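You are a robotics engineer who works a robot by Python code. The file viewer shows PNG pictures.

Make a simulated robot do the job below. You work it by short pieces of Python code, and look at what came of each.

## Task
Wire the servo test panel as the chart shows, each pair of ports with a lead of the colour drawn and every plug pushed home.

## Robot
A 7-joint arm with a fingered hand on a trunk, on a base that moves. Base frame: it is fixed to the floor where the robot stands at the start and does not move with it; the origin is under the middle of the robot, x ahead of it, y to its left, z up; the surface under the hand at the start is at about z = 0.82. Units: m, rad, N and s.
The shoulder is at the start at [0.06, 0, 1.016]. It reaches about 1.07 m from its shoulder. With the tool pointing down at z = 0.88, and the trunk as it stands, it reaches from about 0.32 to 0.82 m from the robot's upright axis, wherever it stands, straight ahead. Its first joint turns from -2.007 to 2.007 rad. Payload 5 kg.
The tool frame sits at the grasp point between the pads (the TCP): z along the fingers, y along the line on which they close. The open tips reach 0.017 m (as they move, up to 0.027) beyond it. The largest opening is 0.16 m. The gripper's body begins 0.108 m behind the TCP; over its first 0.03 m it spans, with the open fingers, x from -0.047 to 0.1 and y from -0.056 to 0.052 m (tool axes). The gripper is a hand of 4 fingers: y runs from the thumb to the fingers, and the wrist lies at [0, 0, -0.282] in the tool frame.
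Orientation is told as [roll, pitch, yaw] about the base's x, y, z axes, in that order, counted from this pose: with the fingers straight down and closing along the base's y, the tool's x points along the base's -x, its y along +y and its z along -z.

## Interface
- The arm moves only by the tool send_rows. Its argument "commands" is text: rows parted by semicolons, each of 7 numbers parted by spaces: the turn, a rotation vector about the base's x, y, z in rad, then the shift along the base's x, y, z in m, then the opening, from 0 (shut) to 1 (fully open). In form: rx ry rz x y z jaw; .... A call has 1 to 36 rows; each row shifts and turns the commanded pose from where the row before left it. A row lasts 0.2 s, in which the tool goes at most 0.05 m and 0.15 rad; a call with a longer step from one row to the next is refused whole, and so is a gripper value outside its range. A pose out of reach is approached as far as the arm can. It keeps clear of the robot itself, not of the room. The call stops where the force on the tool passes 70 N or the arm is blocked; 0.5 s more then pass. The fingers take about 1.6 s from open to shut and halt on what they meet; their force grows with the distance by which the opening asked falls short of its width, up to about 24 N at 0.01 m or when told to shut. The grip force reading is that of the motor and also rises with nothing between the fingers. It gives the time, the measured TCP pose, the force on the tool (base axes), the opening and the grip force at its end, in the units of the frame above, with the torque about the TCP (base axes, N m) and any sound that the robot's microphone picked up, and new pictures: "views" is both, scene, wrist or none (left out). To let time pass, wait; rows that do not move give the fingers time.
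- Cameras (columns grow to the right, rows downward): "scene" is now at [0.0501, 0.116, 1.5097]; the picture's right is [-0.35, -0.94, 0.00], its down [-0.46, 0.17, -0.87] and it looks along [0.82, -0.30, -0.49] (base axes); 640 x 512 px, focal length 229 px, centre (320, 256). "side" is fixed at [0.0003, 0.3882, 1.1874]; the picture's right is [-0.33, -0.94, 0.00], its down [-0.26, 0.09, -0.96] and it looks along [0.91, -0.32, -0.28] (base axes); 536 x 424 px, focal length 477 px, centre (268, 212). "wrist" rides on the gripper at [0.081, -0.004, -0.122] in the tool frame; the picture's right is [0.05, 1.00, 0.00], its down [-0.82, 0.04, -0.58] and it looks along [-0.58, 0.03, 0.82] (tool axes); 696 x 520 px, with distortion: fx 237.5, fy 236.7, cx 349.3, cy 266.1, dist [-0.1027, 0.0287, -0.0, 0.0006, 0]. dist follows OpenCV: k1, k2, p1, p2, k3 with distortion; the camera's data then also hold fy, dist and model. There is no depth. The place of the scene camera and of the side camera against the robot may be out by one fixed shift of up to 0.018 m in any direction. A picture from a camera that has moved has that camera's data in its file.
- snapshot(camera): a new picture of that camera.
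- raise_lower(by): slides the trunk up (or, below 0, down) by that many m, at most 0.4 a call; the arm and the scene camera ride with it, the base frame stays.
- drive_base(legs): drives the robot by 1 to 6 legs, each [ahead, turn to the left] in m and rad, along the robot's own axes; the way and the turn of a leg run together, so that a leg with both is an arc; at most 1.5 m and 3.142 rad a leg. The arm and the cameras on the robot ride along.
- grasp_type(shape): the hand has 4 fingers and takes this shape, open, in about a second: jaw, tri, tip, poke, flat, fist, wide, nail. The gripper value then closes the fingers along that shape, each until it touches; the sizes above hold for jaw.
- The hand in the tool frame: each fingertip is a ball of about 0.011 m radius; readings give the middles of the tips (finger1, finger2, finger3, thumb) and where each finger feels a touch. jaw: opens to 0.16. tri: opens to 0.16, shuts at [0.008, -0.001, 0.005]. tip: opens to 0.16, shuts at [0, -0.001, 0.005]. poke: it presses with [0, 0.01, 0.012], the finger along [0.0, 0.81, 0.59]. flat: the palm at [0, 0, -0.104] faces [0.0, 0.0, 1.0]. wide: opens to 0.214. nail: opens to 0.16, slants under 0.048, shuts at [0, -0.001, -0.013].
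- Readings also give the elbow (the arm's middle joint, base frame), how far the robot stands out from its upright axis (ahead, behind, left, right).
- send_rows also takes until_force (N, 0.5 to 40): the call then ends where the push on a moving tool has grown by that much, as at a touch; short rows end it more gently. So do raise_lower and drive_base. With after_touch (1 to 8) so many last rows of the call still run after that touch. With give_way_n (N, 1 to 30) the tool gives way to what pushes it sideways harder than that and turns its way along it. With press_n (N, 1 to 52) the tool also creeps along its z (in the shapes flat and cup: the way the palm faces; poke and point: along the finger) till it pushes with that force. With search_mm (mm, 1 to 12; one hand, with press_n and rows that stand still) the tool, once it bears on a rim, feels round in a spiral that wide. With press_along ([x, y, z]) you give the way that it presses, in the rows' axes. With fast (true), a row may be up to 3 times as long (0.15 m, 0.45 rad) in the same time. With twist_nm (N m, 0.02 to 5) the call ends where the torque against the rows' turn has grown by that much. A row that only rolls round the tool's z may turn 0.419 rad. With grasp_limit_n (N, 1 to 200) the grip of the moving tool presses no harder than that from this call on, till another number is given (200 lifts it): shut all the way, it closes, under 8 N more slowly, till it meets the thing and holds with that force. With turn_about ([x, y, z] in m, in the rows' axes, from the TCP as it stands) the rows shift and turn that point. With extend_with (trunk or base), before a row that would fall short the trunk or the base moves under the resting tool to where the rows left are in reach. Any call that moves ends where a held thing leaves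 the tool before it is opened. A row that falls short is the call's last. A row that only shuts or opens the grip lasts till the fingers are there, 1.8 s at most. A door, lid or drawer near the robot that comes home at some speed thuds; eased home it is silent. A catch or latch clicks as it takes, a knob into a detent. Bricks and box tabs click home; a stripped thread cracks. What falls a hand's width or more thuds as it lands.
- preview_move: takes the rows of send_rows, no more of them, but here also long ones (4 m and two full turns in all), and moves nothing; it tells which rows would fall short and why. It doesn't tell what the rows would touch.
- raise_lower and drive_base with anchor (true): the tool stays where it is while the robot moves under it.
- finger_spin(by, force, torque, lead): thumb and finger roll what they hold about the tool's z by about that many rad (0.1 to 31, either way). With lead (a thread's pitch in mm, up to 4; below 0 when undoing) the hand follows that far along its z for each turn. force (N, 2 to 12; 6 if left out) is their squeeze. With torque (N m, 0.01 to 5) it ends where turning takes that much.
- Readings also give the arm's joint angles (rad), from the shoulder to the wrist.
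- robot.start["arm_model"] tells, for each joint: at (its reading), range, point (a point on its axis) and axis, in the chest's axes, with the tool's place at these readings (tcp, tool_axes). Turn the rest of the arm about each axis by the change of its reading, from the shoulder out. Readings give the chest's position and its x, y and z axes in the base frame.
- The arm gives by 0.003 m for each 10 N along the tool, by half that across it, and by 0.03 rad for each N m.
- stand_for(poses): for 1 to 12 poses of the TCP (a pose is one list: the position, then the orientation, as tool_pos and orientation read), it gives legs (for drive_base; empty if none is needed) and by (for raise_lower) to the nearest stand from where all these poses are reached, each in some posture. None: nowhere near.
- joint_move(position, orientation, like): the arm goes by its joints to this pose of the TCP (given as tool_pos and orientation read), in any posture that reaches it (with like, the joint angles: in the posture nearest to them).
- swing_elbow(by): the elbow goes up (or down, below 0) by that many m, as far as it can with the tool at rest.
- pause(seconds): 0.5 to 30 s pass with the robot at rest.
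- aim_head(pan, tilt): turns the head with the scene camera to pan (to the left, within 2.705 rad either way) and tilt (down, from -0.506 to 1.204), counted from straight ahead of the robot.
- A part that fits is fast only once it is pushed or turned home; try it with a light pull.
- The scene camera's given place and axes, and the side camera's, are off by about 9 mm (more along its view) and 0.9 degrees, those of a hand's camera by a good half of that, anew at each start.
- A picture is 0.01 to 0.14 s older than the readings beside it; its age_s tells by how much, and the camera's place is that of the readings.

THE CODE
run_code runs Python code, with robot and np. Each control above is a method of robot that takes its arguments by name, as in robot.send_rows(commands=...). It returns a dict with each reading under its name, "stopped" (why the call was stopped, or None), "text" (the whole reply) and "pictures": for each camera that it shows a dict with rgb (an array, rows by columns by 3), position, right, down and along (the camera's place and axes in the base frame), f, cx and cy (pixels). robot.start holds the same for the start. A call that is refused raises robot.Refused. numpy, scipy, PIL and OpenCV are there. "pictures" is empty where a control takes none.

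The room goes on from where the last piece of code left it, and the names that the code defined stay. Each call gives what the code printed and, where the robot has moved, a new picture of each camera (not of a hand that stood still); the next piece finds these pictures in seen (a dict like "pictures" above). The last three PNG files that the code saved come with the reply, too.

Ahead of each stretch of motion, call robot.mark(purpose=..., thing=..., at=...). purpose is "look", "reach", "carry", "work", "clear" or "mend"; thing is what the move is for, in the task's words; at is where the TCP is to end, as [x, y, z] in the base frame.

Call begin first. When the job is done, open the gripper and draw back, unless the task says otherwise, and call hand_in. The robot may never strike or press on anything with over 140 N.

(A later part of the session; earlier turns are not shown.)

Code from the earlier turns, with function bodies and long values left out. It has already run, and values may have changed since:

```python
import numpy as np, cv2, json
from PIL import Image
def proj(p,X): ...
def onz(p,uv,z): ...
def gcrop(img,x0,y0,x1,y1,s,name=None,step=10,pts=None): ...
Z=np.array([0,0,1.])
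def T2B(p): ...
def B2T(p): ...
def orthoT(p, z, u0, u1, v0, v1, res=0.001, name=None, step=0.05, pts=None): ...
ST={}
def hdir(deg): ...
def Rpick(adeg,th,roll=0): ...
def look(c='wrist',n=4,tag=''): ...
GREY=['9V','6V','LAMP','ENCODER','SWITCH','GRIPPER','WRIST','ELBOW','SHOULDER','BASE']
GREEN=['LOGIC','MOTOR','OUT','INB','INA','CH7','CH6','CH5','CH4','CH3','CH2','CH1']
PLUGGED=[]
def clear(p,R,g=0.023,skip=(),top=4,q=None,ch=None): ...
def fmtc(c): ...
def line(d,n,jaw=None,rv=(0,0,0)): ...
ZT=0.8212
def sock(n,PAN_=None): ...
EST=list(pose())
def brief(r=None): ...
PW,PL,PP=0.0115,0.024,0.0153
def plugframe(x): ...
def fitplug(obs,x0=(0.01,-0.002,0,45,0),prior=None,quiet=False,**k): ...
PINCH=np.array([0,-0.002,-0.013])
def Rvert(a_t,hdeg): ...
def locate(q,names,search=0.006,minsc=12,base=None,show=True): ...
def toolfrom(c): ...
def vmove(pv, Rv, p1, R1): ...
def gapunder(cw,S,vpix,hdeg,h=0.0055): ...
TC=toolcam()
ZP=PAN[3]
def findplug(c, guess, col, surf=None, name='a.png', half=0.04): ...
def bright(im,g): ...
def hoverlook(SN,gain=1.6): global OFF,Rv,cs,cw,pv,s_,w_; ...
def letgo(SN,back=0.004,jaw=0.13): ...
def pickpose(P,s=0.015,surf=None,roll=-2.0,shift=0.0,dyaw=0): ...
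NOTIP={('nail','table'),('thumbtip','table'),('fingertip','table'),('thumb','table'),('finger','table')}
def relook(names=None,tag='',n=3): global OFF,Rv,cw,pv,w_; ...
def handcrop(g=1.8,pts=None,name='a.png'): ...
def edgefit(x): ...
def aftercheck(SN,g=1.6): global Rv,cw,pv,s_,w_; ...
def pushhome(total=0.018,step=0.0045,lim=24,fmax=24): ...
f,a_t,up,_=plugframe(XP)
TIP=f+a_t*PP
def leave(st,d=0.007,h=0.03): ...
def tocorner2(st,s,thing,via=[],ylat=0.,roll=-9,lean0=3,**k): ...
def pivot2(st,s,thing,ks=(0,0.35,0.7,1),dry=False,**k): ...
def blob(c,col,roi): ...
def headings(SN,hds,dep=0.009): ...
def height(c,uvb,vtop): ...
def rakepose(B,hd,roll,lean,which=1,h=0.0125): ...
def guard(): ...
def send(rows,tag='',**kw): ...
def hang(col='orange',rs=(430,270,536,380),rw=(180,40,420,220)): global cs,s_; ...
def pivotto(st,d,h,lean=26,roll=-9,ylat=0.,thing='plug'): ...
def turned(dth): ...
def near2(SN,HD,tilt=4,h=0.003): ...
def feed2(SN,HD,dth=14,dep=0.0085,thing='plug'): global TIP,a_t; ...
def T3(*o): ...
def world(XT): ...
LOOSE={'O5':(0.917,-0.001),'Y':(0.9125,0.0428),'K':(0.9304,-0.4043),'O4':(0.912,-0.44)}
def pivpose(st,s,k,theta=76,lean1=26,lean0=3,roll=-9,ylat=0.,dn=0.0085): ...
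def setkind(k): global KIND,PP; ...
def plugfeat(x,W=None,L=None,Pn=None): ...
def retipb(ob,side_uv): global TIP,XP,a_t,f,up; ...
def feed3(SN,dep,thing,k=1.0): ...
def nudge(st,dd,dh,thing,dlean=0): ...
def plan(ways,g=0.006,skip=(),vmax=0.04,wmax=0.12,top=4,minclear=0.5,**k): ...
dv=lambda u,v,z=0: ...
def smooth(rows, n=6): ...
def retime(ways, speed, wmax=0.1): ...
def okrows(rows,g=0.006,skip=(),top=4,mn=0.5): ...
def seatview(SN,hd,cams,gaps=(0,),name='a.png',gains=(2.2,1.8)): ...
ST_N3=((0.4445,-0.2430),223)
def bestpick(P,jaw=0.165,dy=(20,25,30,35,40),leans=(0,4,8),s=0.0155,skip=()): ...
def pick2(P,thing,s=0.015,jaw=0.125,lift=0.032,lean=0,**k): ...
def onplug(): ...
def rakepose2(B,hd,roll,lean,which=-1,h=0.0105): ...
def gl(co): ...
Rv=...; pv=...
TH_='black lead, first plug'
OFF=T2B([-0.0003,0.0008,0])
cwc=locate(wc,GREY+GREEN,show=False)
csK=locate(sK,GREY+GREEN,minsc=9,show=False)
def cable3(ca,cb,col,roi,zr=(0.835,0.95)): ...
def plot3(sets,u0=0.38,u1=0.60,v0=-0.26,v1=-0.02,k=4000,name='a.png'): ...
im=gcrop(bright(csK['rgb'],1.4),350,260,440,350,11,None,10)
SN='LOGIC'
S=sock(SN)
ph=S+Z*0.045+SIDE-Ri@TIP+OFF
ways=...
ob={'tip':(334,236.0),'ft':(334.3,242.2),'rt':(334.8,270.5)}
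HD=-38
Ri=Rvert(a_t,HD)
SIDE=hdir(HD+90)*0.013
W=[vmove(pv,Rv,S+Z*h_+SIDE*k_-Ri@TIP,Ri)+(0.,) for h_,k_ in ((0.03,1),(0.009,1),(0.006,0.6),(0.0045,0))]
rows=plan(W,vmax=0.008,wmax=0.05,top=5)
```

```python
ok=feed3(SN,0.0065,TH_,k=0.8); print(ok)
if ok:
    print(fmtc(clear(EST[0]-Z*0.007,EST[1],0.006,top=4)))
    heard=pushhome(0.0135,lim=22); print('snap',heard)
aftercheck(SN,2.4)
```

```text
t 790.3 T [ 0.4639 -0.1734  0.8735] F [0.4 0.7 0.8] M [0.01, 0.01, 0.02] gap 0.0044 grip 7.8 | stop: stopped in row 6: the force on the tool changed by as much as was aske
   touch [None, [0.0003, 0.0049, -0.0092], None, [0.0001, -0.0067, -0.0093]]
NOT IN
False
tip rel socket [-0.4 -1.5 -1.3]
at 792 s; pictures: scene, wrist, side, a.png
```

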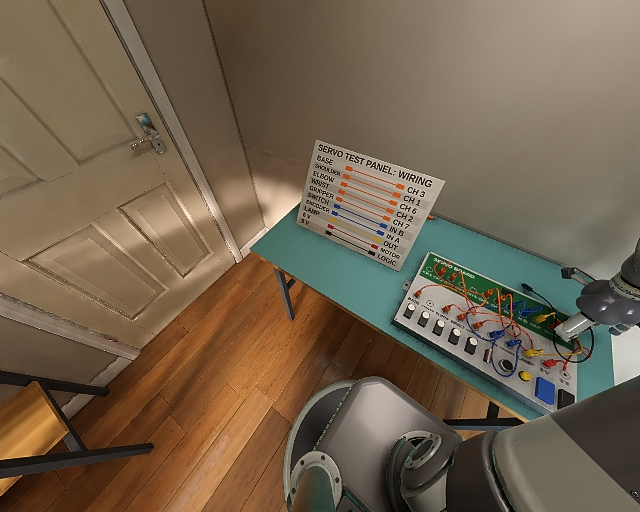

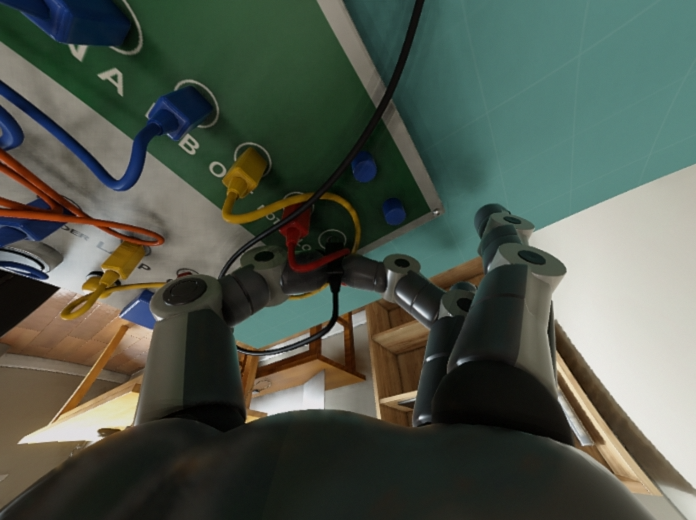

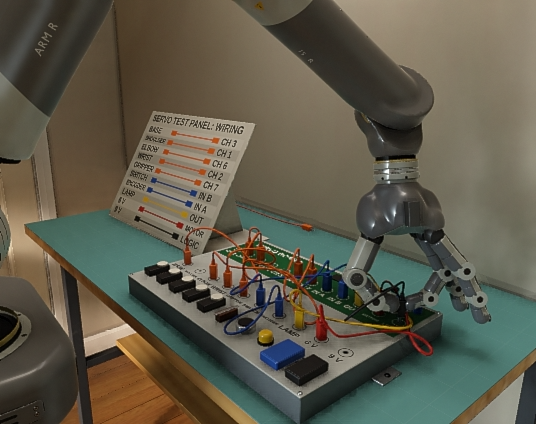

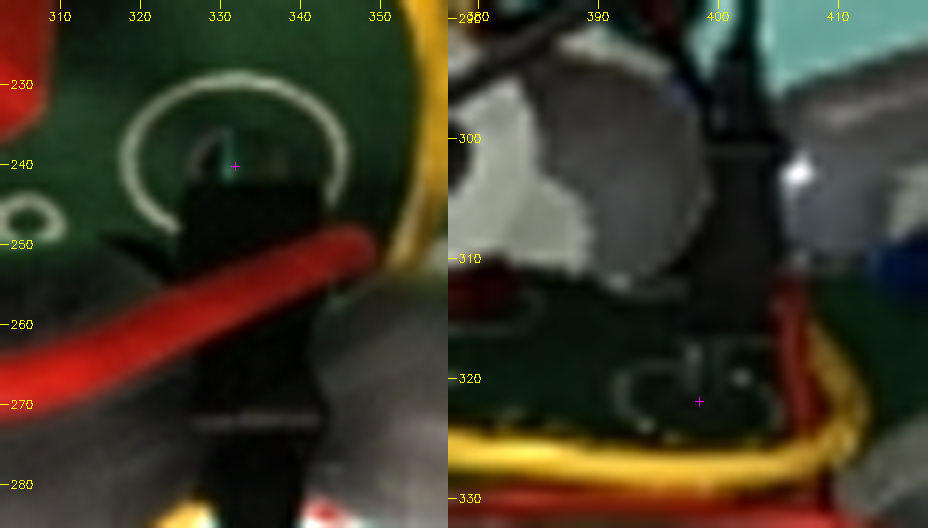

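```python
d=hdir(HD+90)*0.0016-hdir(HD)*0.0003
robot.mark(purpose='work',thing=TH_+' into LOGIC',at=list(EST[0]+d-Z*0.011))
send([[0,0,0,*(Z*0.0018+d*0.3),0.],[0,0,0,*(d*0.7),0.],[0,0,0,0,0,0,0.]]); brief()
w_=look('wrist',6,'hovLOGIC'); cw=locate(w_,GREY+GREEN,show=True); pv,Rv=toolfrom(cw); print('tip rel socket',(B2T(pv+Rv@TIP-S)*1e3).round(1))
gcrop(bright(w_['rgb'],3.0),312,222,356,256,20,'a.png',5,proj(cw,[S,pv+Rv@TIP]));
```

```text
t 793.1 T [ 0.4642 -0.1702  0.8756] F [ 0.9  0.1 -0.6] M [0.04, -0.01, 0.01] gap 0.0044 grip 8.0 | stop: 
   touch [None, [0.0011, 0.0046, -0.0094], None, [-0.0003, -0.0068, -0.0098]]
located wrist ['OUT', 'INB'] shift [ 0.8 -1.  -0.4] rot [ 0.4 -0.4  1.3] rms 0.02
tip rel socket [0.2 0.8 1. ]
at 794 s; pictures: scene, wrist, side, a.png
```

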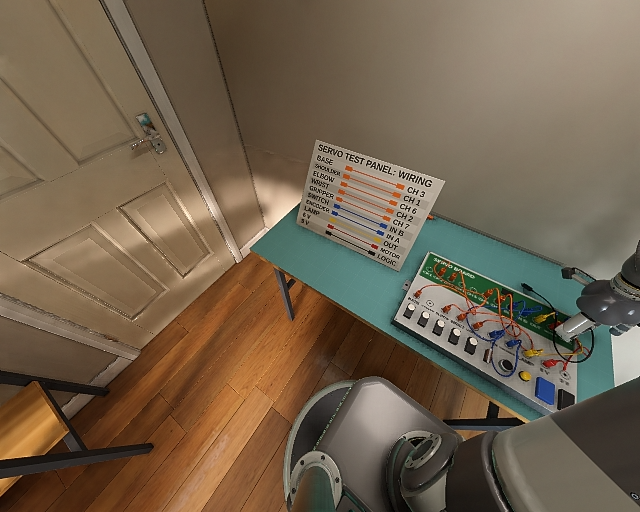

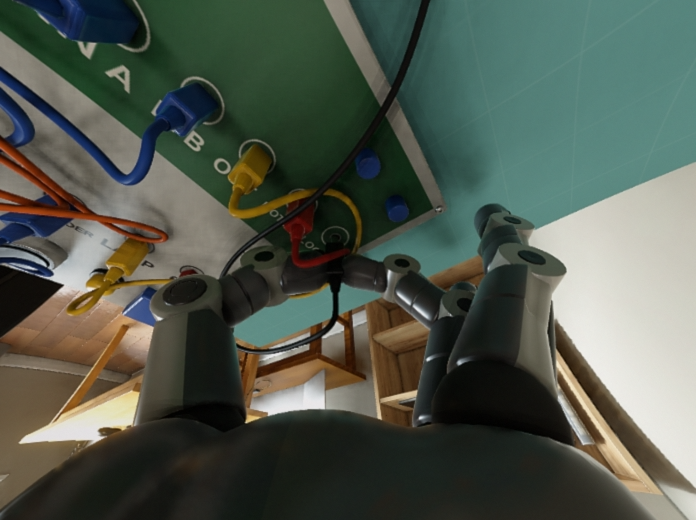

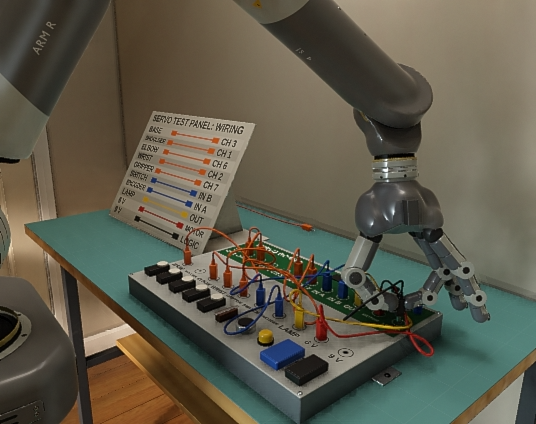

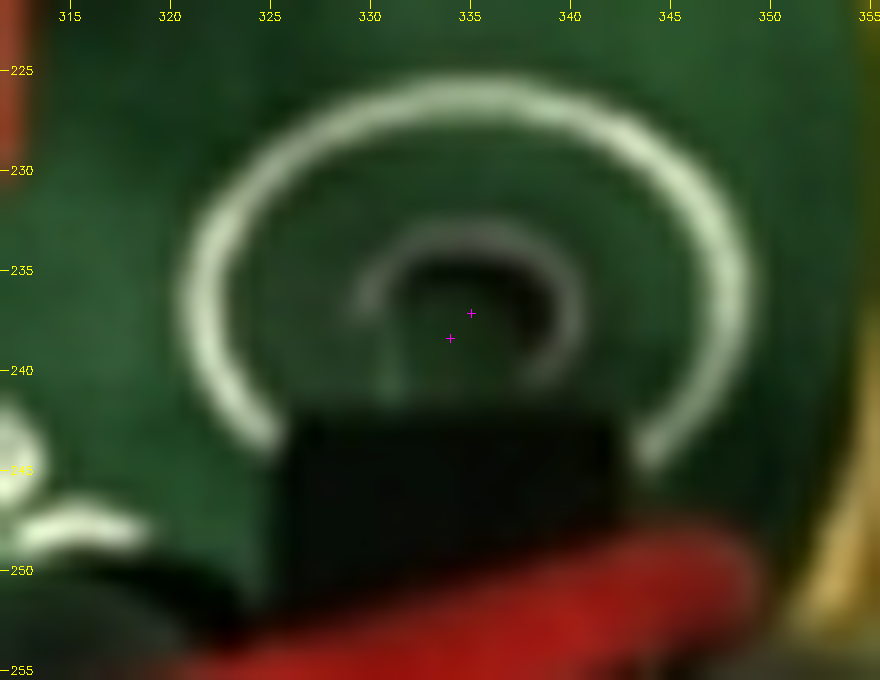

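```python
r=send(line(-Z*0.0065,4,0.0),until_force=3); brief(); ok=not r['stopped'] and r['contact_force'][2]<3.3
if ok:
    print(fmtc(clear(EST[0]-Z*0.007,EST[1],0.006,top=4)))
    heard=pushhome(0.0135,lim=22); print('snap',heard)
aftercheck(SN,2.4)
```

```text
t 795.5 T [ 0.4641 -0.1697  0.8717] F [ 0.  -0.8 -0.4] M [-0.04, -0.04, -0.01] gap 0.0039 grip 8.0 | stop: stopped in row 4: the force on the tool changed by as much as was aske
   touch [None, [0.0021, 0.0043, -0.0049], None, [0.0006, -0.0072, -0.0077]]
tip rel socket [-0.4  0.9 -3.1]
at 796 s; pictures: scene, wrist, side, a.png
```

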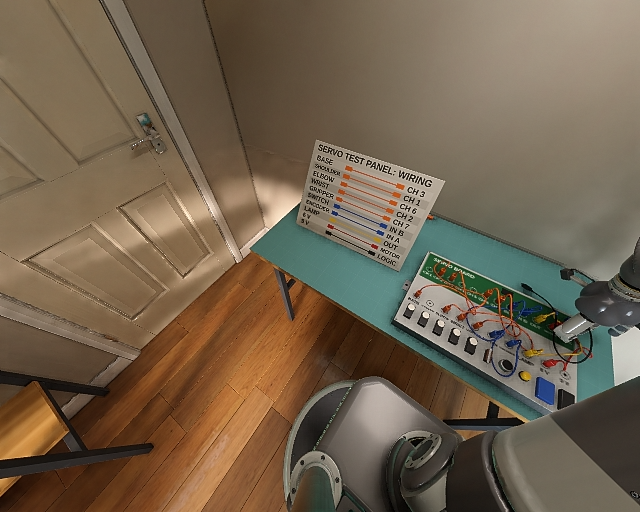

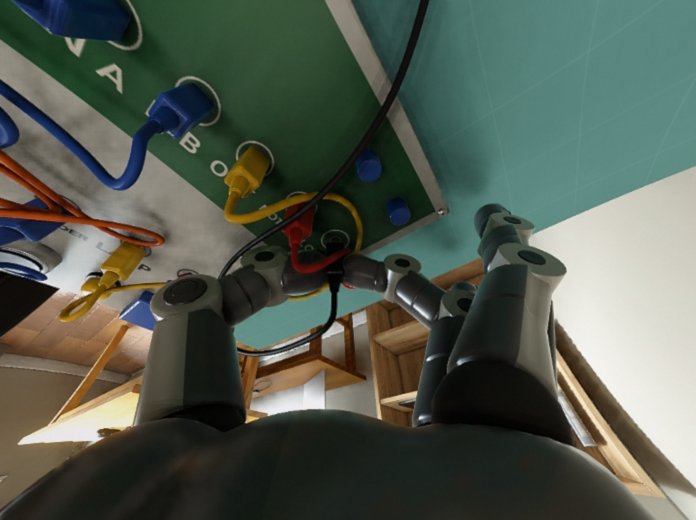

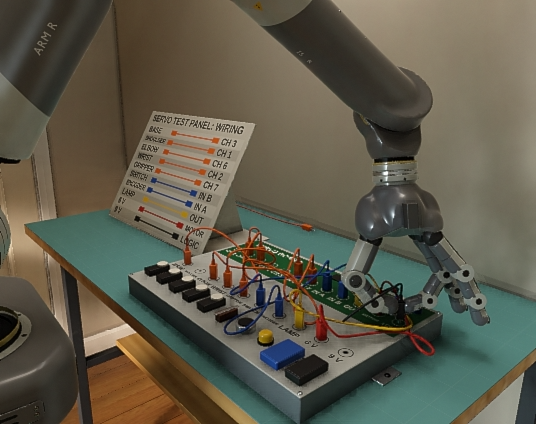

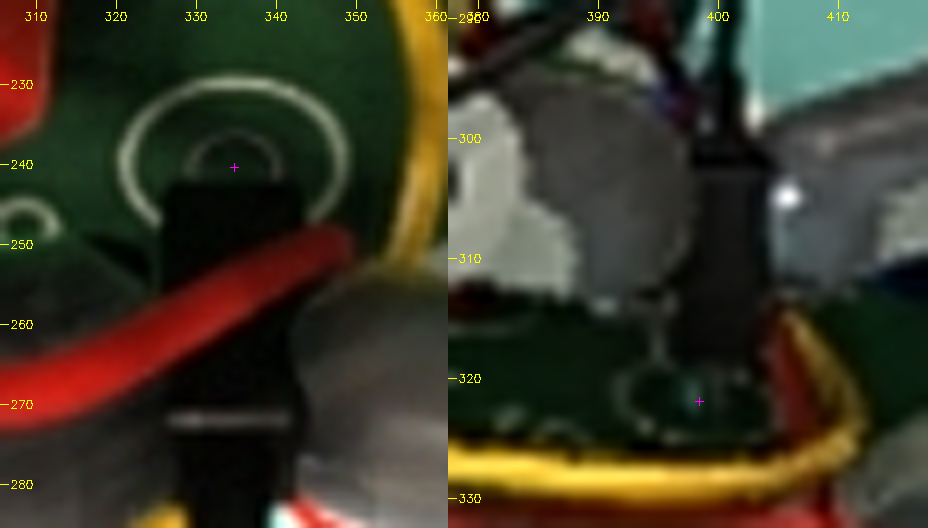

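```python
print('gap',gapunder(cw,S,242.2,HD))
print(fmtc(clear(EST[0]-Z*0.009,EST[1],0.006,top=4)))
heard=pushhome(0.016,step=0.004,lim=22); print('snap',heard); aftercheck(SN,2.6)
```

```text
gap 8.252320716341972
nail/panel 4.4; thumbtip/panel 6.8; thumb/panel 7.3; thumb/plug MOTOR 7.9
  F [-0.1 -1.4  3.8] z 0.8701  
  F [-0.6  0.4 10.1] z 0.8681  
  F [-1.3 -2.   7.6] z 0.8635 snap 
** tool is 6.6 mm from its aim
  F [-1.5  0.6 15.8] z 0.8631
snap True
tip rel socket [ -0.3   0.8 -11.1]
at 799 s; pictures: scene, wrist, side, a.png
```

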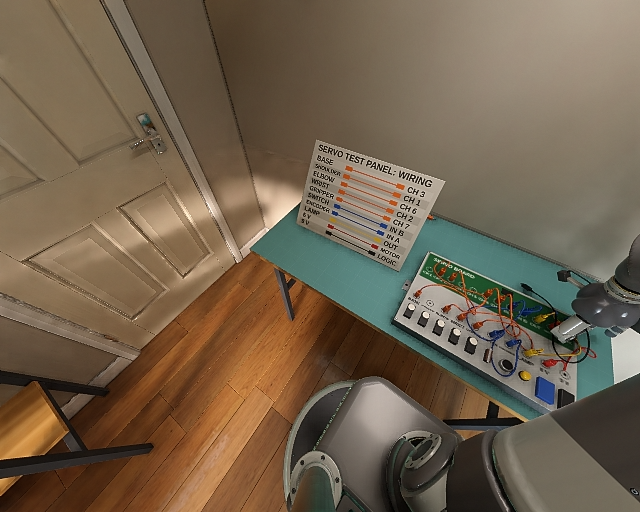

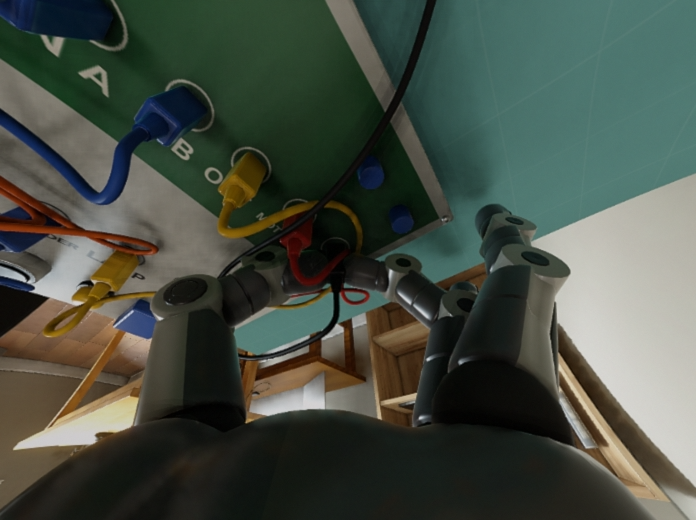

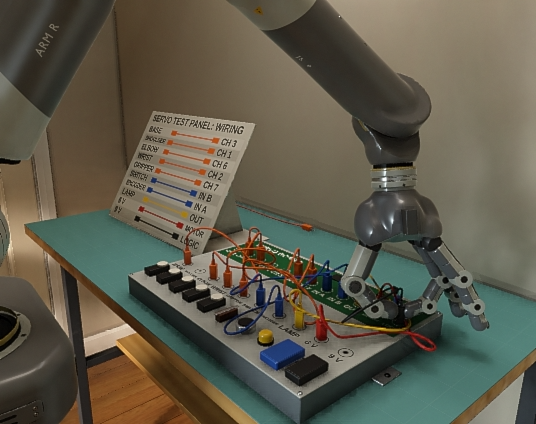

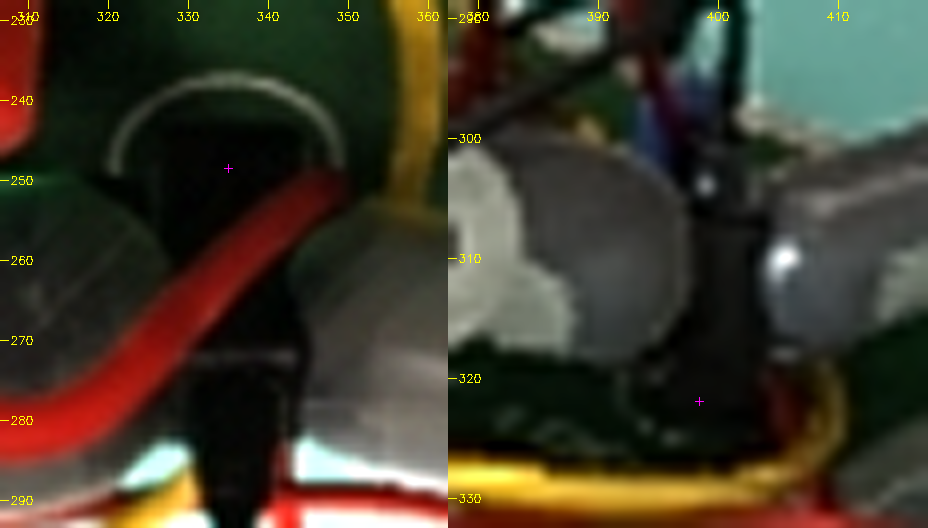

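```python
print('gap',gapunder(cw,S,242.3,HD)); PLUGGED.append('LOGIC')
sc=look('scene',10,'k2'); csc=locate(sc,GREY+GREEN,minsc=8,show=True); c_=dict(csc); c_['rgb']=bright(sc['rgb'],1.4)
orthoT(c_,ZT+.006,0.48,0.76,-0.44,-0.22,0.0003,'a.png',step=0.02);
PK2=findplug(csc,np.r_[B2T(onz(csc,(527,288),ZT+.006))[0][:2],335.],'black',name='b.png')
```

```text
gap 0.15505799661749264
located scene ['9V', 'SHOULDER', 'BASE'] shift [-1.4 -1.1 -0.6] rot [ 0.3  1.  -0.6] rms 0.06
black plug at [ 0.5578 -0.2943] dir 290.3 fit 0.77
at 799 s; pictures: a.png, b.png
```

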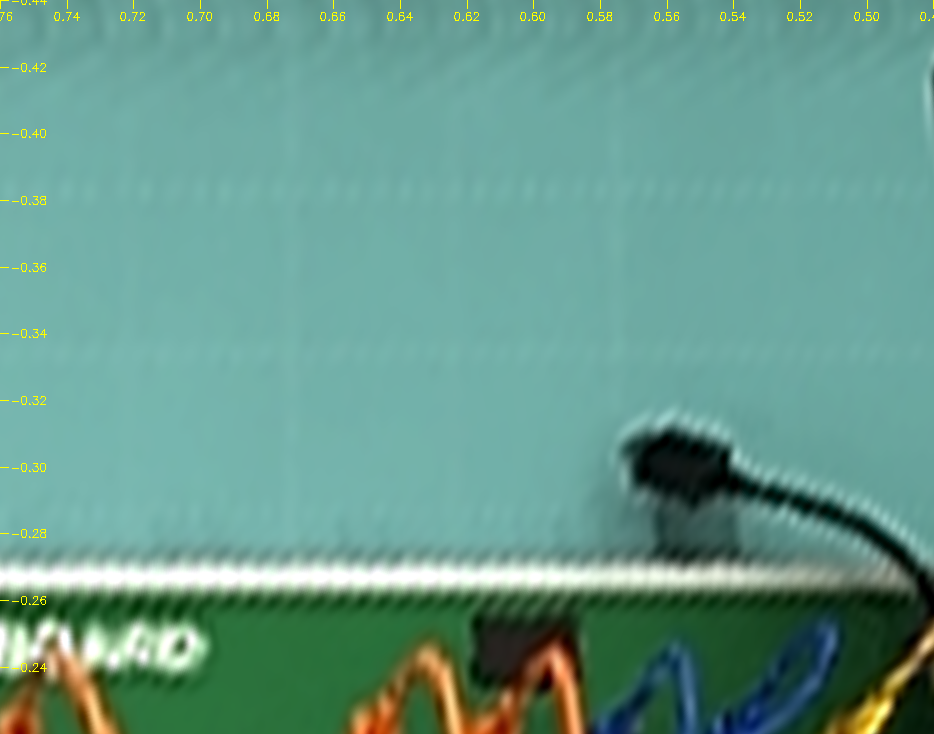

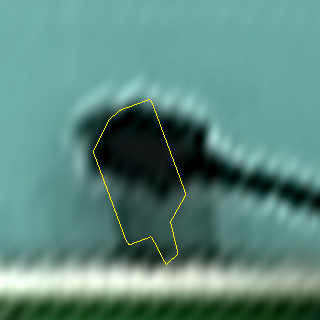

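```python
letgo(SN,jaw=0.11)
TH_='black lead, second plug'; PK2=np.array([0.554,-0.299,343.])
p_,R_=EST[0].copy(),EST[1].copy()
pg,Rg=pickpose(PK2,0.014,dyaw=-42); Rg=Rpick(301,-3,-2)
ways=[(p_-hdir(HD)*0.003+Z*0.035,R_,0.11),(p_-hdir(HD)*0.004+dv(0,-0.004,0.085),Rpick(-40,-8,-2),0.125),(T2B([0.515,-0.255,0.955]),Rpick(-52,-4,-2),0.17),(pg+Z*0.058+dv(-0.004,0.0),Rg,0.2)]
rows=plan(ways,g=0.0176)
if rows is not None:
    robot.mark(purpose='reach',thing=TH_,at=list(pg)); send(rows); brief(); relook(tag='pre',n=6); PK2b=findplug(cw,PK2,'black')
```

```text
clearance: fingertip/plug LOGIC -0.7@0; nail/plug LOGIC 2.6@0; thumbtip/plug LOGIC 3.7@0; finger/plug LOGIC 4.5@0 | rows 9 q [ 0.2   0.65  0.07  1.38 -0.49  1.33  0.5 ]
t 803.3 T [ 0.5441 -0.299   0.8801] F [-0.7 -0.2  0. ] M [-0.01, 0.01, -0.02] gap 0.0303 grip 0.2 | stop: 
OFF [-0.4  0.5 -1.6]
black plug at [ 0.5581 -0.2916] dir 298.5 fit 1.00
at 803 s; pictures: scene, wrist, side, a.png
```

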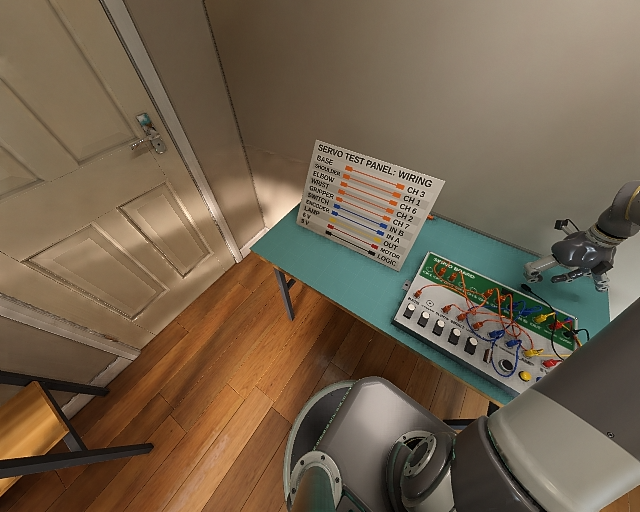

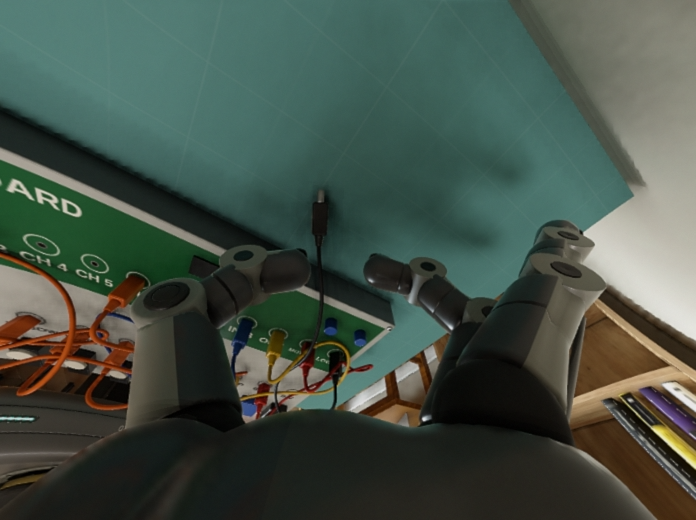

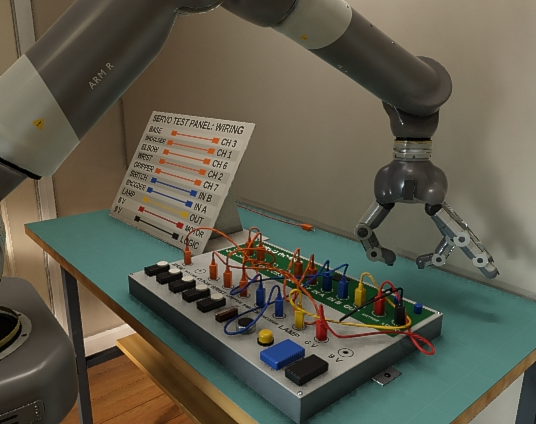

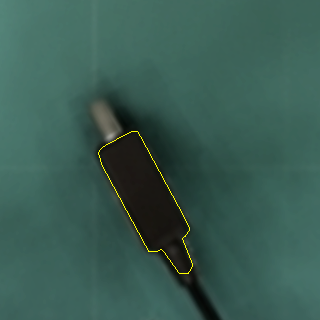

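```python
sc=look('scene',12,'k2'); csc=locate(sc,GREY+GREEN,minsc=8,show=True); s_=look('side',10,'k2'); cs=locate(s_,GREY+GREEN,minsc=9,show=False)
a_=hdir(PK2b[2]); C0=T2B([PK2b[0],PK2b[1],ZT+.006]); pts=np.array([C0+a_*t for t in (0.0232,0.01225,-0.01225,-0.0228)])
qw=proj(cw,pts); print(qw)
rays=np.array([onz(cw,q,ZT+.006+h)[0] for q in qw[[0,2,3]] for h in (0,0.005,0.01,0.015,0.02)])
A=gcrop(bright(sc['rgb'],1.6),510,274,550,310,18,None,5,proj(csc,rays)); u0,v0=proj(cs,C0)[0].astype(int)
B=gcrop(bright(s_['rgb'],1.8),u0-22,v0-22,u0+18,v0+14,18,None,5,proj(cs,rays))
Image.fromarray(np.hstack([A,B])).save('a.png'); gcrop(bright(w_['rgb'],2.5),290,175,350,265,8,'b.png',10,qw);
```

```text
located scene ['SHOULDER'] shift [-0.3 -0.2  0.2] rot [ 0.3  2.5 -0.6] rms 0.01
[[320.5409 191.7951]
 [320.1024 205.1286]
 [319.2772 232.1306]
 [318.9784 242.662 ]]
at 803 s; pictures: a.png, b.png
```

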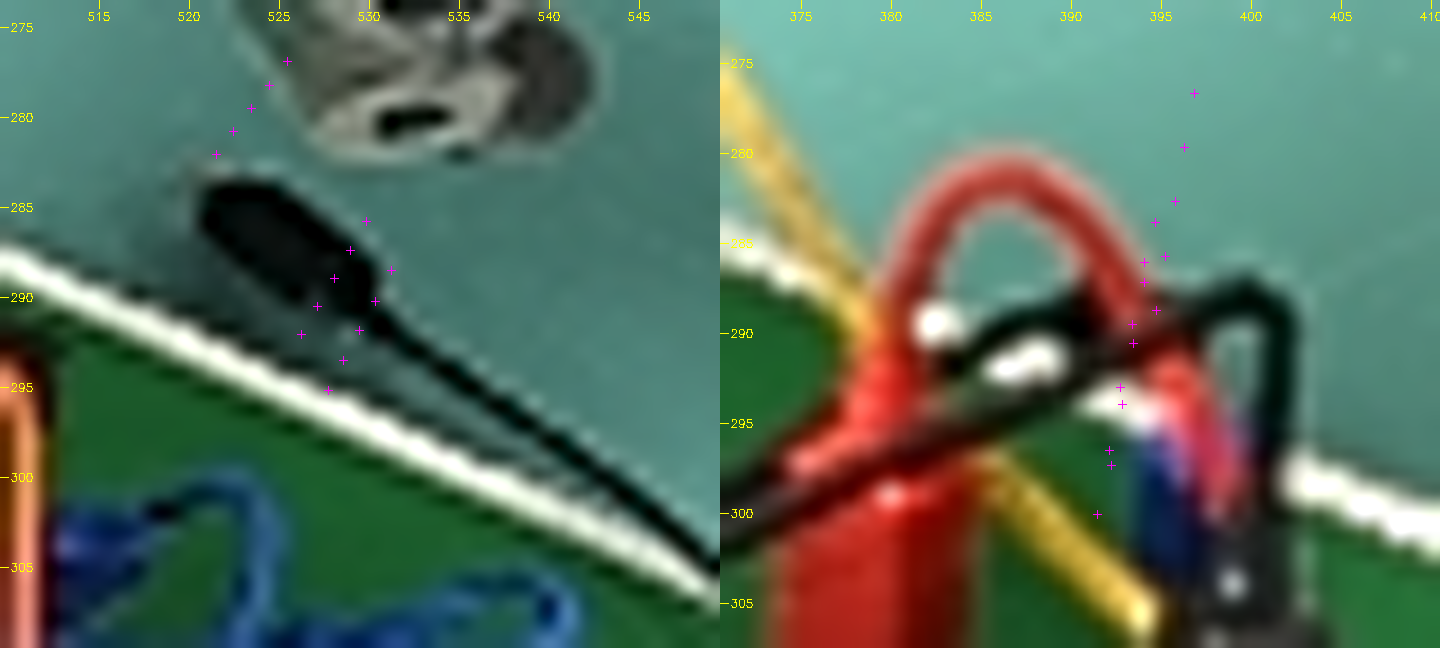

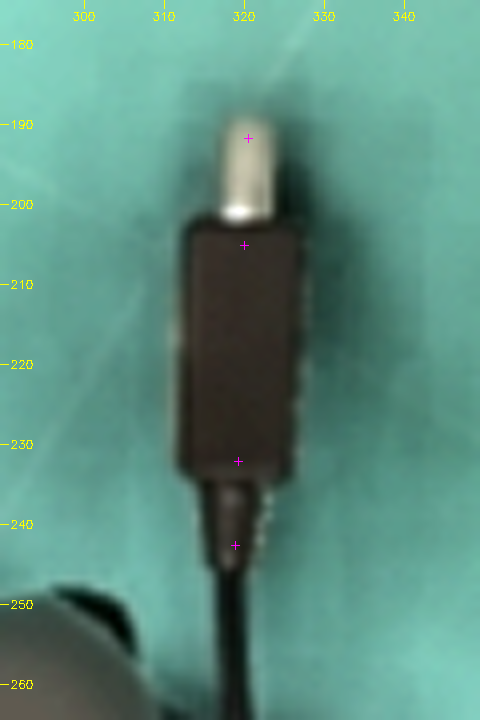

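```python
Tt=onz(cw,(320.5,189.6),ZT+0.0027)[0]
for h_ in (0.008,0.012,0.015,0.018,0.021):
    Rr_=onz(cw,(319.0,234.0),ZT+h_)[0]; d_=Tt-Rr_; print(h_,'len %.1f'%(np.linalg.norm(d_)*1e3),'heading %.1f'%(np.degrees(np.arctan2(*B2T(d_)[[1,0]]))%360),'scene px',proj(csc,Rr_).round(1),proj(csc,Tt).round(1),'width mm %.1f'%(14.5/237*np.linalg.norm(Rr_-cw['position'])*1e3))
Rr_=onz(cw,(319.0,234.0),ZT+0.016)[0]; ax_=(Tt-Rr_)/np.linalg.norm(Tt-Rr_); Pn=Rr_+ax_*0.009; hd_=np.degrees(np.arctan2(*B2T(ax_)[[1,0]]))%360
print('pinch',B2T(Pn),'h %.1f'%((Pn[2]-ZT)*1e3),hd_)
PK2c=np.r_[B2T(Pn+hdir(hd_)*(0.0155-PL/2))[:2],hd_]
for d in (0,-8,-14):
    pg,R_=pickpose(PK2c,0.0155,dyaw=d); print(d,fmtc(clear(pg,R_,0.022,NOTIP,top=3)))
```

```text
0.008 len 37.1 heading 298.8 scene px [[526.8 292. ]] [[520.6 282.4]] width mm 12.4
0.012 len 35.7 heading 299.2 scene px [[527.5 290.7]] [[520.6 282.4]] width mm 12.2
0.015 len 34.9 heading 299.6 scene px [[528.1 289.8]] [[520.6 282.4]] width mm 11.9
0.018 len 34.6 heading 299.9 scene px [[528.6 288.8]] [[520.6 282.4]] width mm 11.7
0.021 len 34.5 heading 300.4 scene px [[529.1 287.9]] [[520.6 282.4]] width mm 11.5
pinch [ 0.5579 -0.2916  0.8338] h 12.6 299.68152736382723
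0 thumb/panel -1.6; spare/table 6.3; thumbtip/panel 24.3
-8 spare/table 6.3; thumb/panel 6.4; thumbtip/panel 27.2
-14 spare/table 6.3; thumb/panel 12.9; thumbtip/panel 29.5
at 803 s; pictures: none, as the robot has not moved
```

```python
ok=pick2(PK2c,TH_,s=0.0155,jaw=0.14,lift=0.04,dyaw=-9); print(ok)
relook(tag='kpick2'); handcrop(g=2.6)
```

```text
at grip: spare/table 6.3; thumb/panel 7.4; thumbtip/panel 27.5; nail/panel 34.6
clearance: thumb/panel 17.3@1; thumbtip/panel 27.4@1; nail/panel 34.1@1; spare/table 34.3@1 | rows 2 q [ 0.18  0.64  0.03  1.49 -0.38  1.17  0.71]
t 806.5 T [ 0.5558 -0.2919  0.8186] F [-0.4  0.4  0.8] M [0.01, -0.04, 0.02] gap 0.022 grip 0.0 | stop: stopped in row 8: the force on the tool changed by as much as was aske
   touch [None, None, None, [0.0004, -0.0239, -0.0018]]
over surface -2.6
t 809.7 T [ 0.5558 -0.2937  0.8582] F [ 0.9  0.5 -0.7] M [0.03, 0.02, 0.0] gap 0.0088 grip 4.5 | stop: 
   touch [None, [-0.0014, 0.0048, -0.0129], None, [0.0007, -0.007, -0.0134]]
True
OFF [-1.9  0.3 -0.6]
at 810 s; pictures: scene, wrist, side, a.png
```

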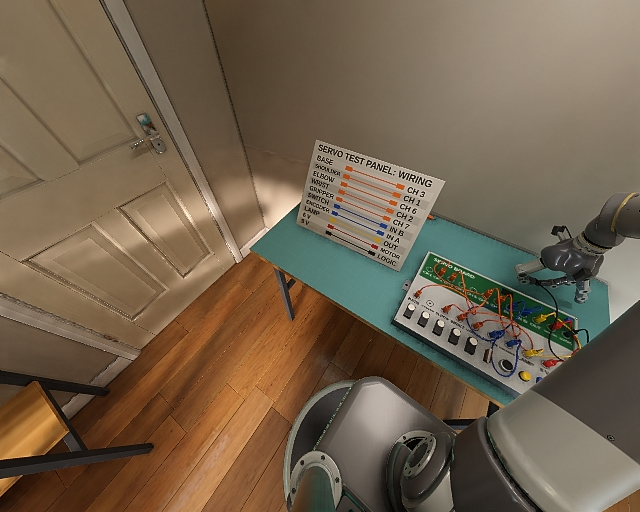

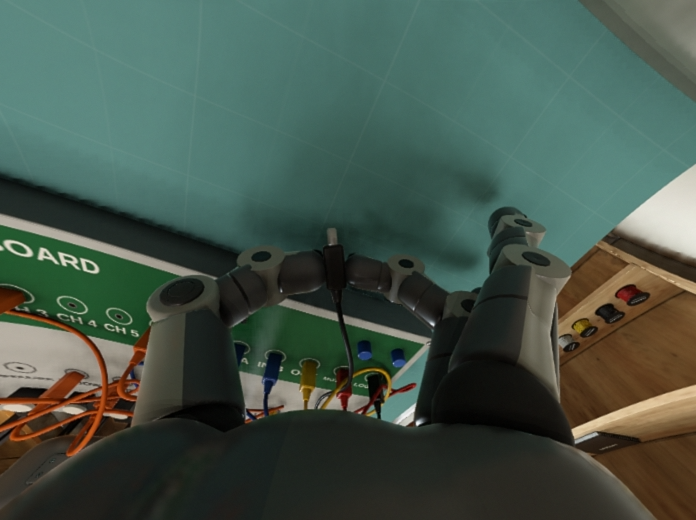

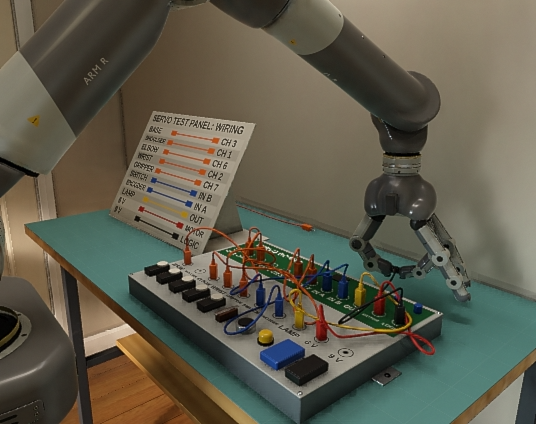

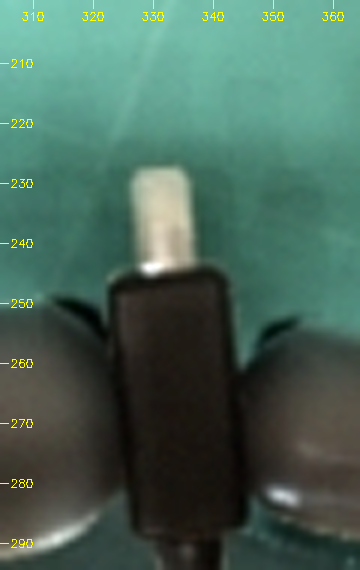

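```python
ob={'tip':(331,227.3),'ft':(332.6,245.0),'rt':(336.2,288.0)}
for zf in (-0.010,-0.008,-0.006,-0.004):
    x=fitplug(ob,x0=(0.012,-0.003,zf,22,-4),prior=lambda x:[(x[2]-zf)/1e-5],quiet=True); f_,a_,up_,_=plugframe(x); pin_=PINCH-f_; F_=plugfeat(x)
    print(zf,'theta %.1f yaw %.1f s %.1f up %.1f'%(x[3],x[4],-pin_@a_*1e3,pin_@up_*1e3),'res',[round(float(proj(TC,F_[n])[0][1]-v[1]),1) for n,v in ob.items()])
gcrop(bright(w_['rgb'],2.8),300,215,370,320,7,'a.png',10);
```

```text
-0.01 theta 42.5 yaw -7.6 s 12.1 up -7.0 res [0.1, -0.4, 0.4]
-0.008 theta 38.8 yaw -7.6 s 13.0 up -4.1 res [-0.0, -0.1, 0.1]
-0.006 theta 35.6 yaw -7.6 s 13.5 up -1.1 res [0.1, 0.3, -0.4]
-0.004 theta 33.7 yaw -7.6 s 13.8 up 1.6 res [0.3, 0.5, -0.9]
at 810 s; pictures: a.png
```

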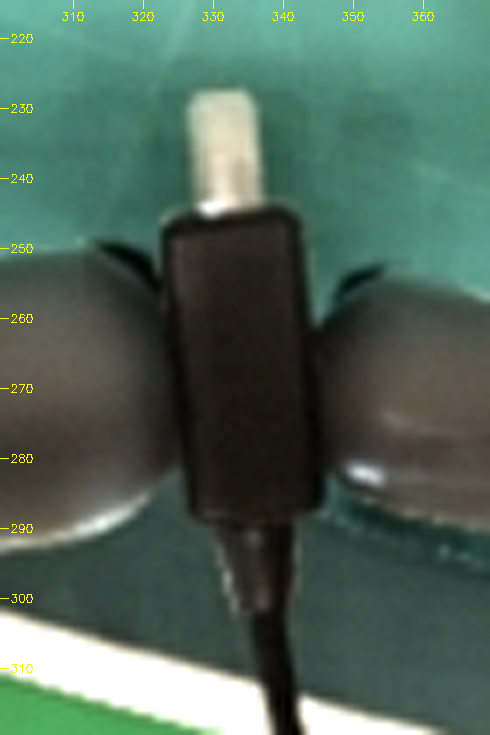

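```python
OFF=T2B([-0.0003,0.0008,0])
via=[(T2B([0.515,-0.305,0.878]),Rpick(272,0,-2),0.),(T2B([0.445,-0.285,0.888]),Rpick(238,2,-3),0.)]
ok=tocorner2(ST_N3,0.0135,TH_,via=via,ylat=-0.0008); print(ok)
a=gcrop(bright(w_['rgb'],2.4),295,215,375,320,8,'a.png',10,proj(cw,[T2B([0.4448,-0.2438,ZP])]))
pivot2(ST_N3,0.0135,TH_,theta=84,ylat=-0.0005,dry=True)
```

```text
clearance: nail/panel 11.8@14; thumbtip/panel 16.7@14; fingertip/panel 19.2@14; thumb/panel 20.2@14 | rows 15 q [ 0.17  0.64 -0.26  1.47 -0.24  1.21  1.58]
t 813.2 T [ 0.43   -0.2531  0.8614] F [ 0.1 -0.  -0.6] M [-0.02, -0.02, 0.03] gap 0.0088 grip 4.8 | stop: 
   touch [None, [-0.0005, 0.0054, -0.0135], None, [0.0009, -0.0065, -0.0131]]
no rings
OFF [-0.7 -0.5 -0.3]
True
clearance: spare/plug LOGIC 3.2@9; spare/table 4.8@9; fingertip/panel 8.0@9 | rows 10 q [-0.17  0.57 -0.5   1.82 -0.34  0.57  2.09]
at 813 s; pictures: scene, wrist, side, a.png
```

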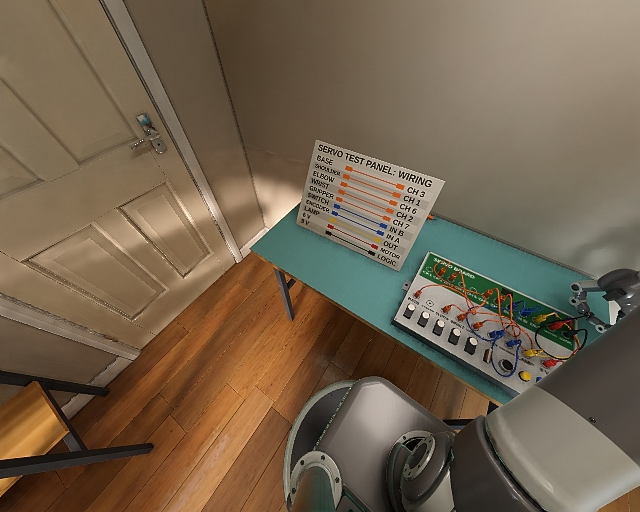

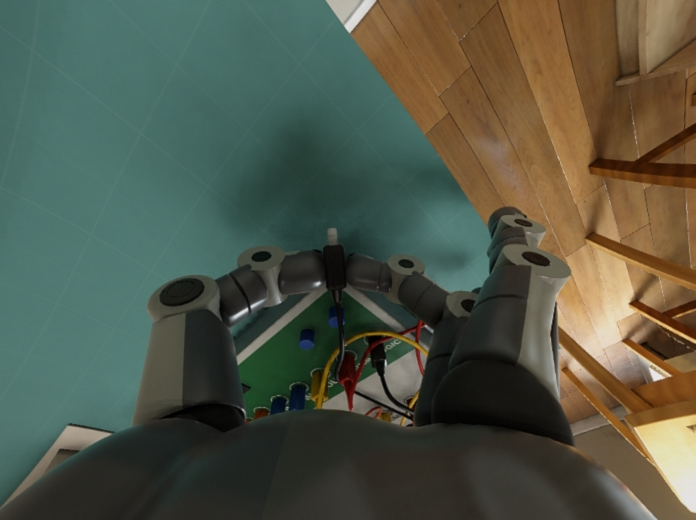

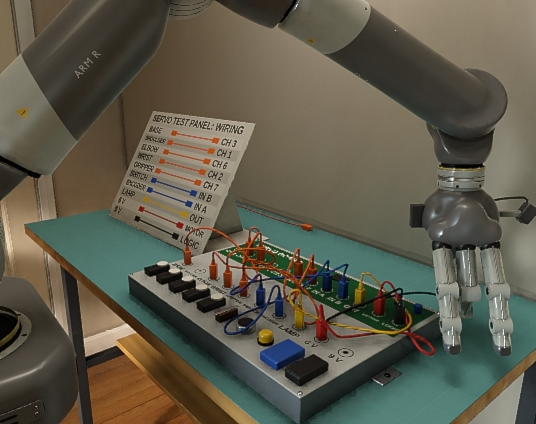

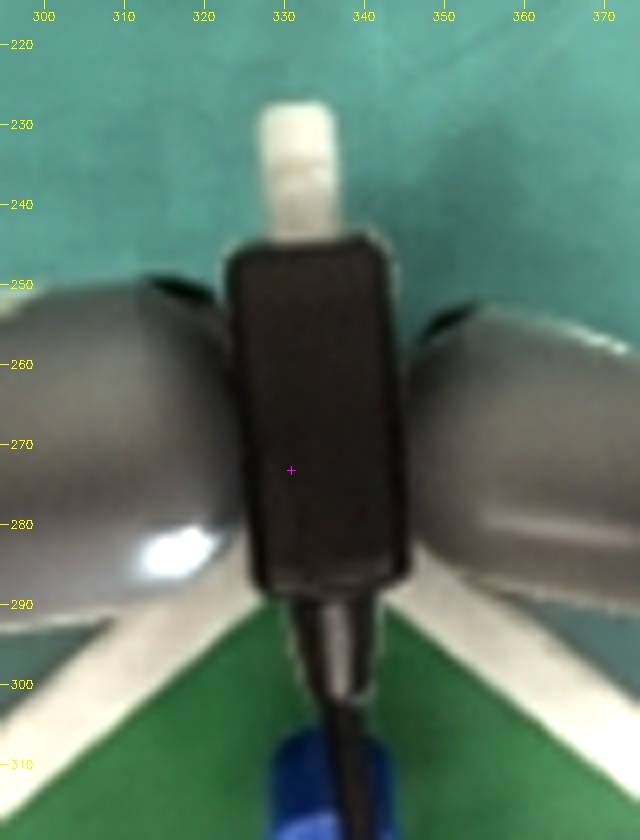

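```python
ok=pivot2(ST_N3,0.0135,TH_,theta=83,lean1=25,ylat=-0.0004); print(ok)
a=gcrop(bright(w_['rgb'],2.4),295,215,375,320,8,'a.png',10,proj(cw,[T2B([0.4448,-0.2438,ZP])]))
```

```text
clearance: spare/plug LOGIC 4.5@9; spare/table 5.1@9; fingertip/panel 8.0@9 | rows 10 q [-0.15  0.57 -0.49  1.81 -0.34  0.59  2.07]
t 815.8 T [ 0.4265 -0.2547  0.8372] F [-0.5 -0.7  1.1] M [0.02, -0.06, 0.02] gap 0.0088 grip 5.1 | stop: 
   touch [None, [-0.0004, 0.006, -0.0144], None, [0.0034, -0.0066, -0.0095]]
no rings
OFF [-0.   0.3 -0.4]
visual - wanted [-1.4 -0.8  0.6]
True
at 816 s; pictures: scene, wrist, side, a.png
```

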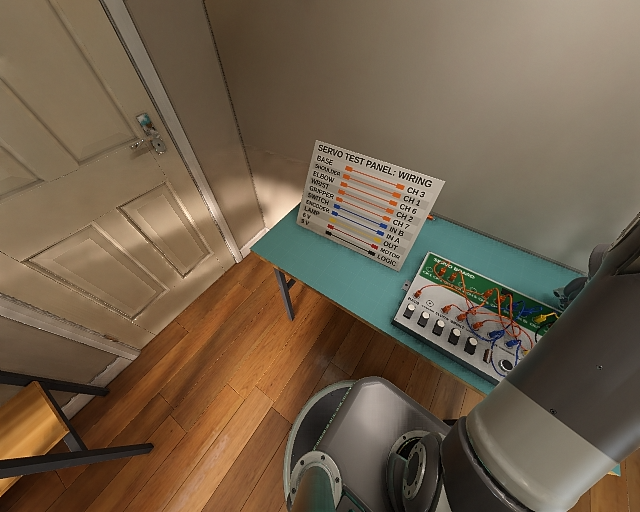

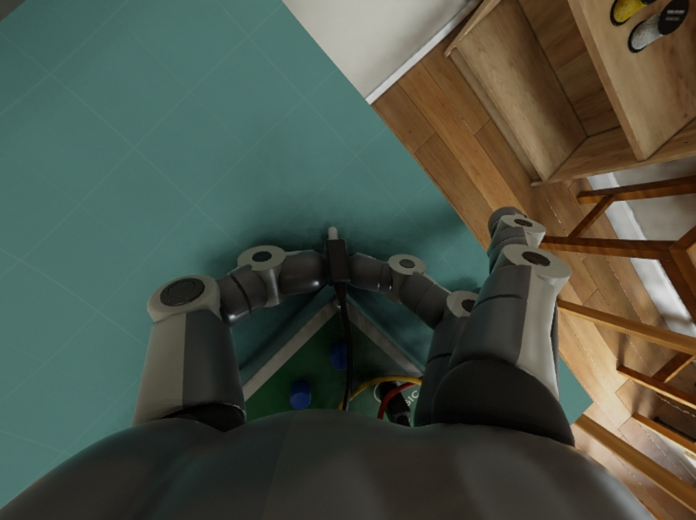

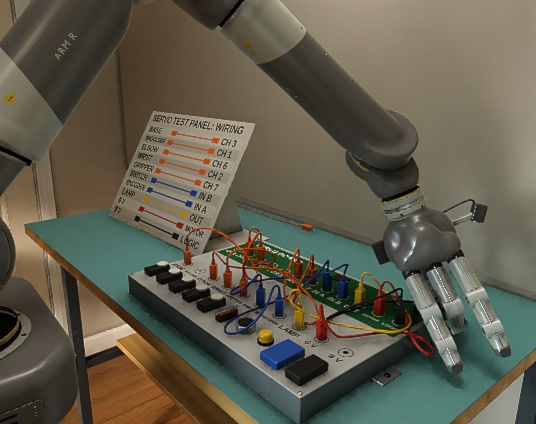

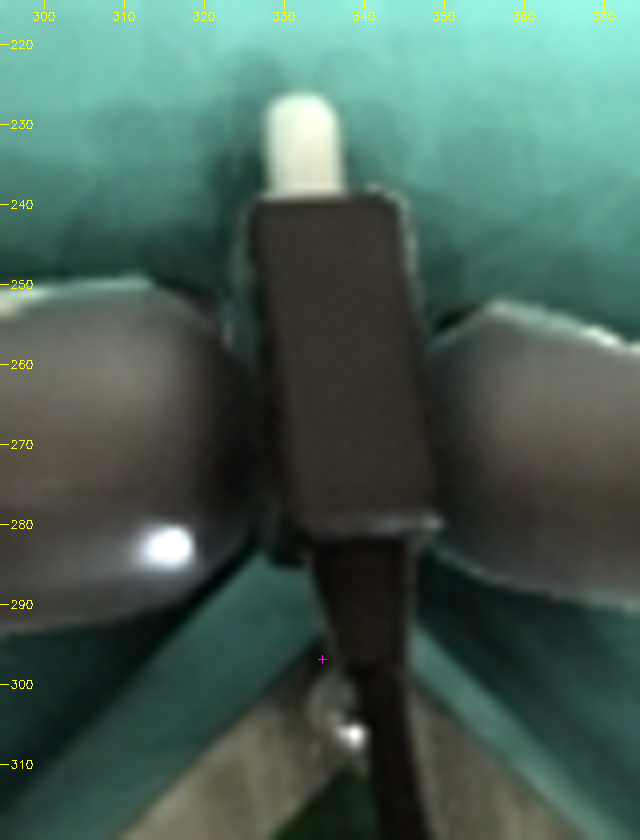

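```python
ob={'tip':(332.3,226.0),'ft':(335.3,238.8),'rt':(340.3,279.2),'be':(341.7,298.0)}
Ec=(onz(cw,(338,291.3),ZP)[0]-pv)@Rv; print('corner in tool',(Ec*1e3).round(1), B2T(onz(cw,(338,291.3),ZP)[0]))
for zf in (-0.008,-0.006,-0.004,-0.002,0.0):
    x=fitplug(ob,x0=(0.012,-0.003,zf,52,-8),prior=lambda x:[(x[2]-zf)/1e-5],quiet=True); f_,a_,up_,sd_=plugframe(x); pin_=PINCH-f_; F_=plugfeat(x); e_=Ec-f_
    print(zf,'theta %.1f yaw %.1f s %.1f up %.1f'%(x[3],x[4],-pin_@a_*1e3,pin_@up_*1e3),'corner s %.1f up %.1f side %.1f'%(-e_@a_*1e3,e_@up_*1e3,e_@sd_*1e3),'res',[round(float(proj(TC,F_[n])[0][1]-v[1]),1) for n,v in ob.items()])
print(PINCH,np.array(ST['fingertips']))
s_=look('side',10,'kpiv2'); cs=locate(s_,GREY+GREEN,minsc=9,show=False); u0,v0=proj(cs,pv)[0].astype(int); gcrop(bright(s_['rgb'],2.0),u0-35,v0-35,u0+30,v0+20,14,'a.png',5,proj(cs,[pv]));
```

```text
corner in tool [ -7.1   1.7 -24.3] [ 0.4412 -0.2449  0.8567]
-0.008 theta 61.1 yaw -9.2 s 11.3 up -10.6 corner s 25.1 up -11.3 side -1.0 res [0.0, -0.7, -1.7, 2.5]
-0.006 theta 58.8 yaw -9.4 s 12.9 up -8.2 corner s 26.7 up -8.4 side -1.3 res [-0.1, -0.4, -1.4, 2.1]
-0.004 theta 56.3 yaw -9.5 s 14.3 up -5.7 corner s 28.1 up -5.3 side -1.5 res [-0.3, -0.1, -1.1, 1.6]
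-0.002 theta 53.8 yaw -9.6 s 15.5 up -3.0 corner s 29.3 up -2.1 side -1.7 res [-0.4, 0.2, -0.8, 1.1]
0.0 theta 51.3 yaw -9.7 s 16.6 up -0.3 corner s 30.3 up 1.3 side -1.8 res [-0.5, 0.5, -0.6, 0.6]
[ 0.    -0.002 -0.013] [[ 0.0301  0.1019  0.0014]
 [ 0.0003  0.0134 -0.0118]
 [-0.0298  0.1078 -0.0014]
 [ 0.0002 -0.0173 -0.0137]]
at 816 s; pictures: a.png
```

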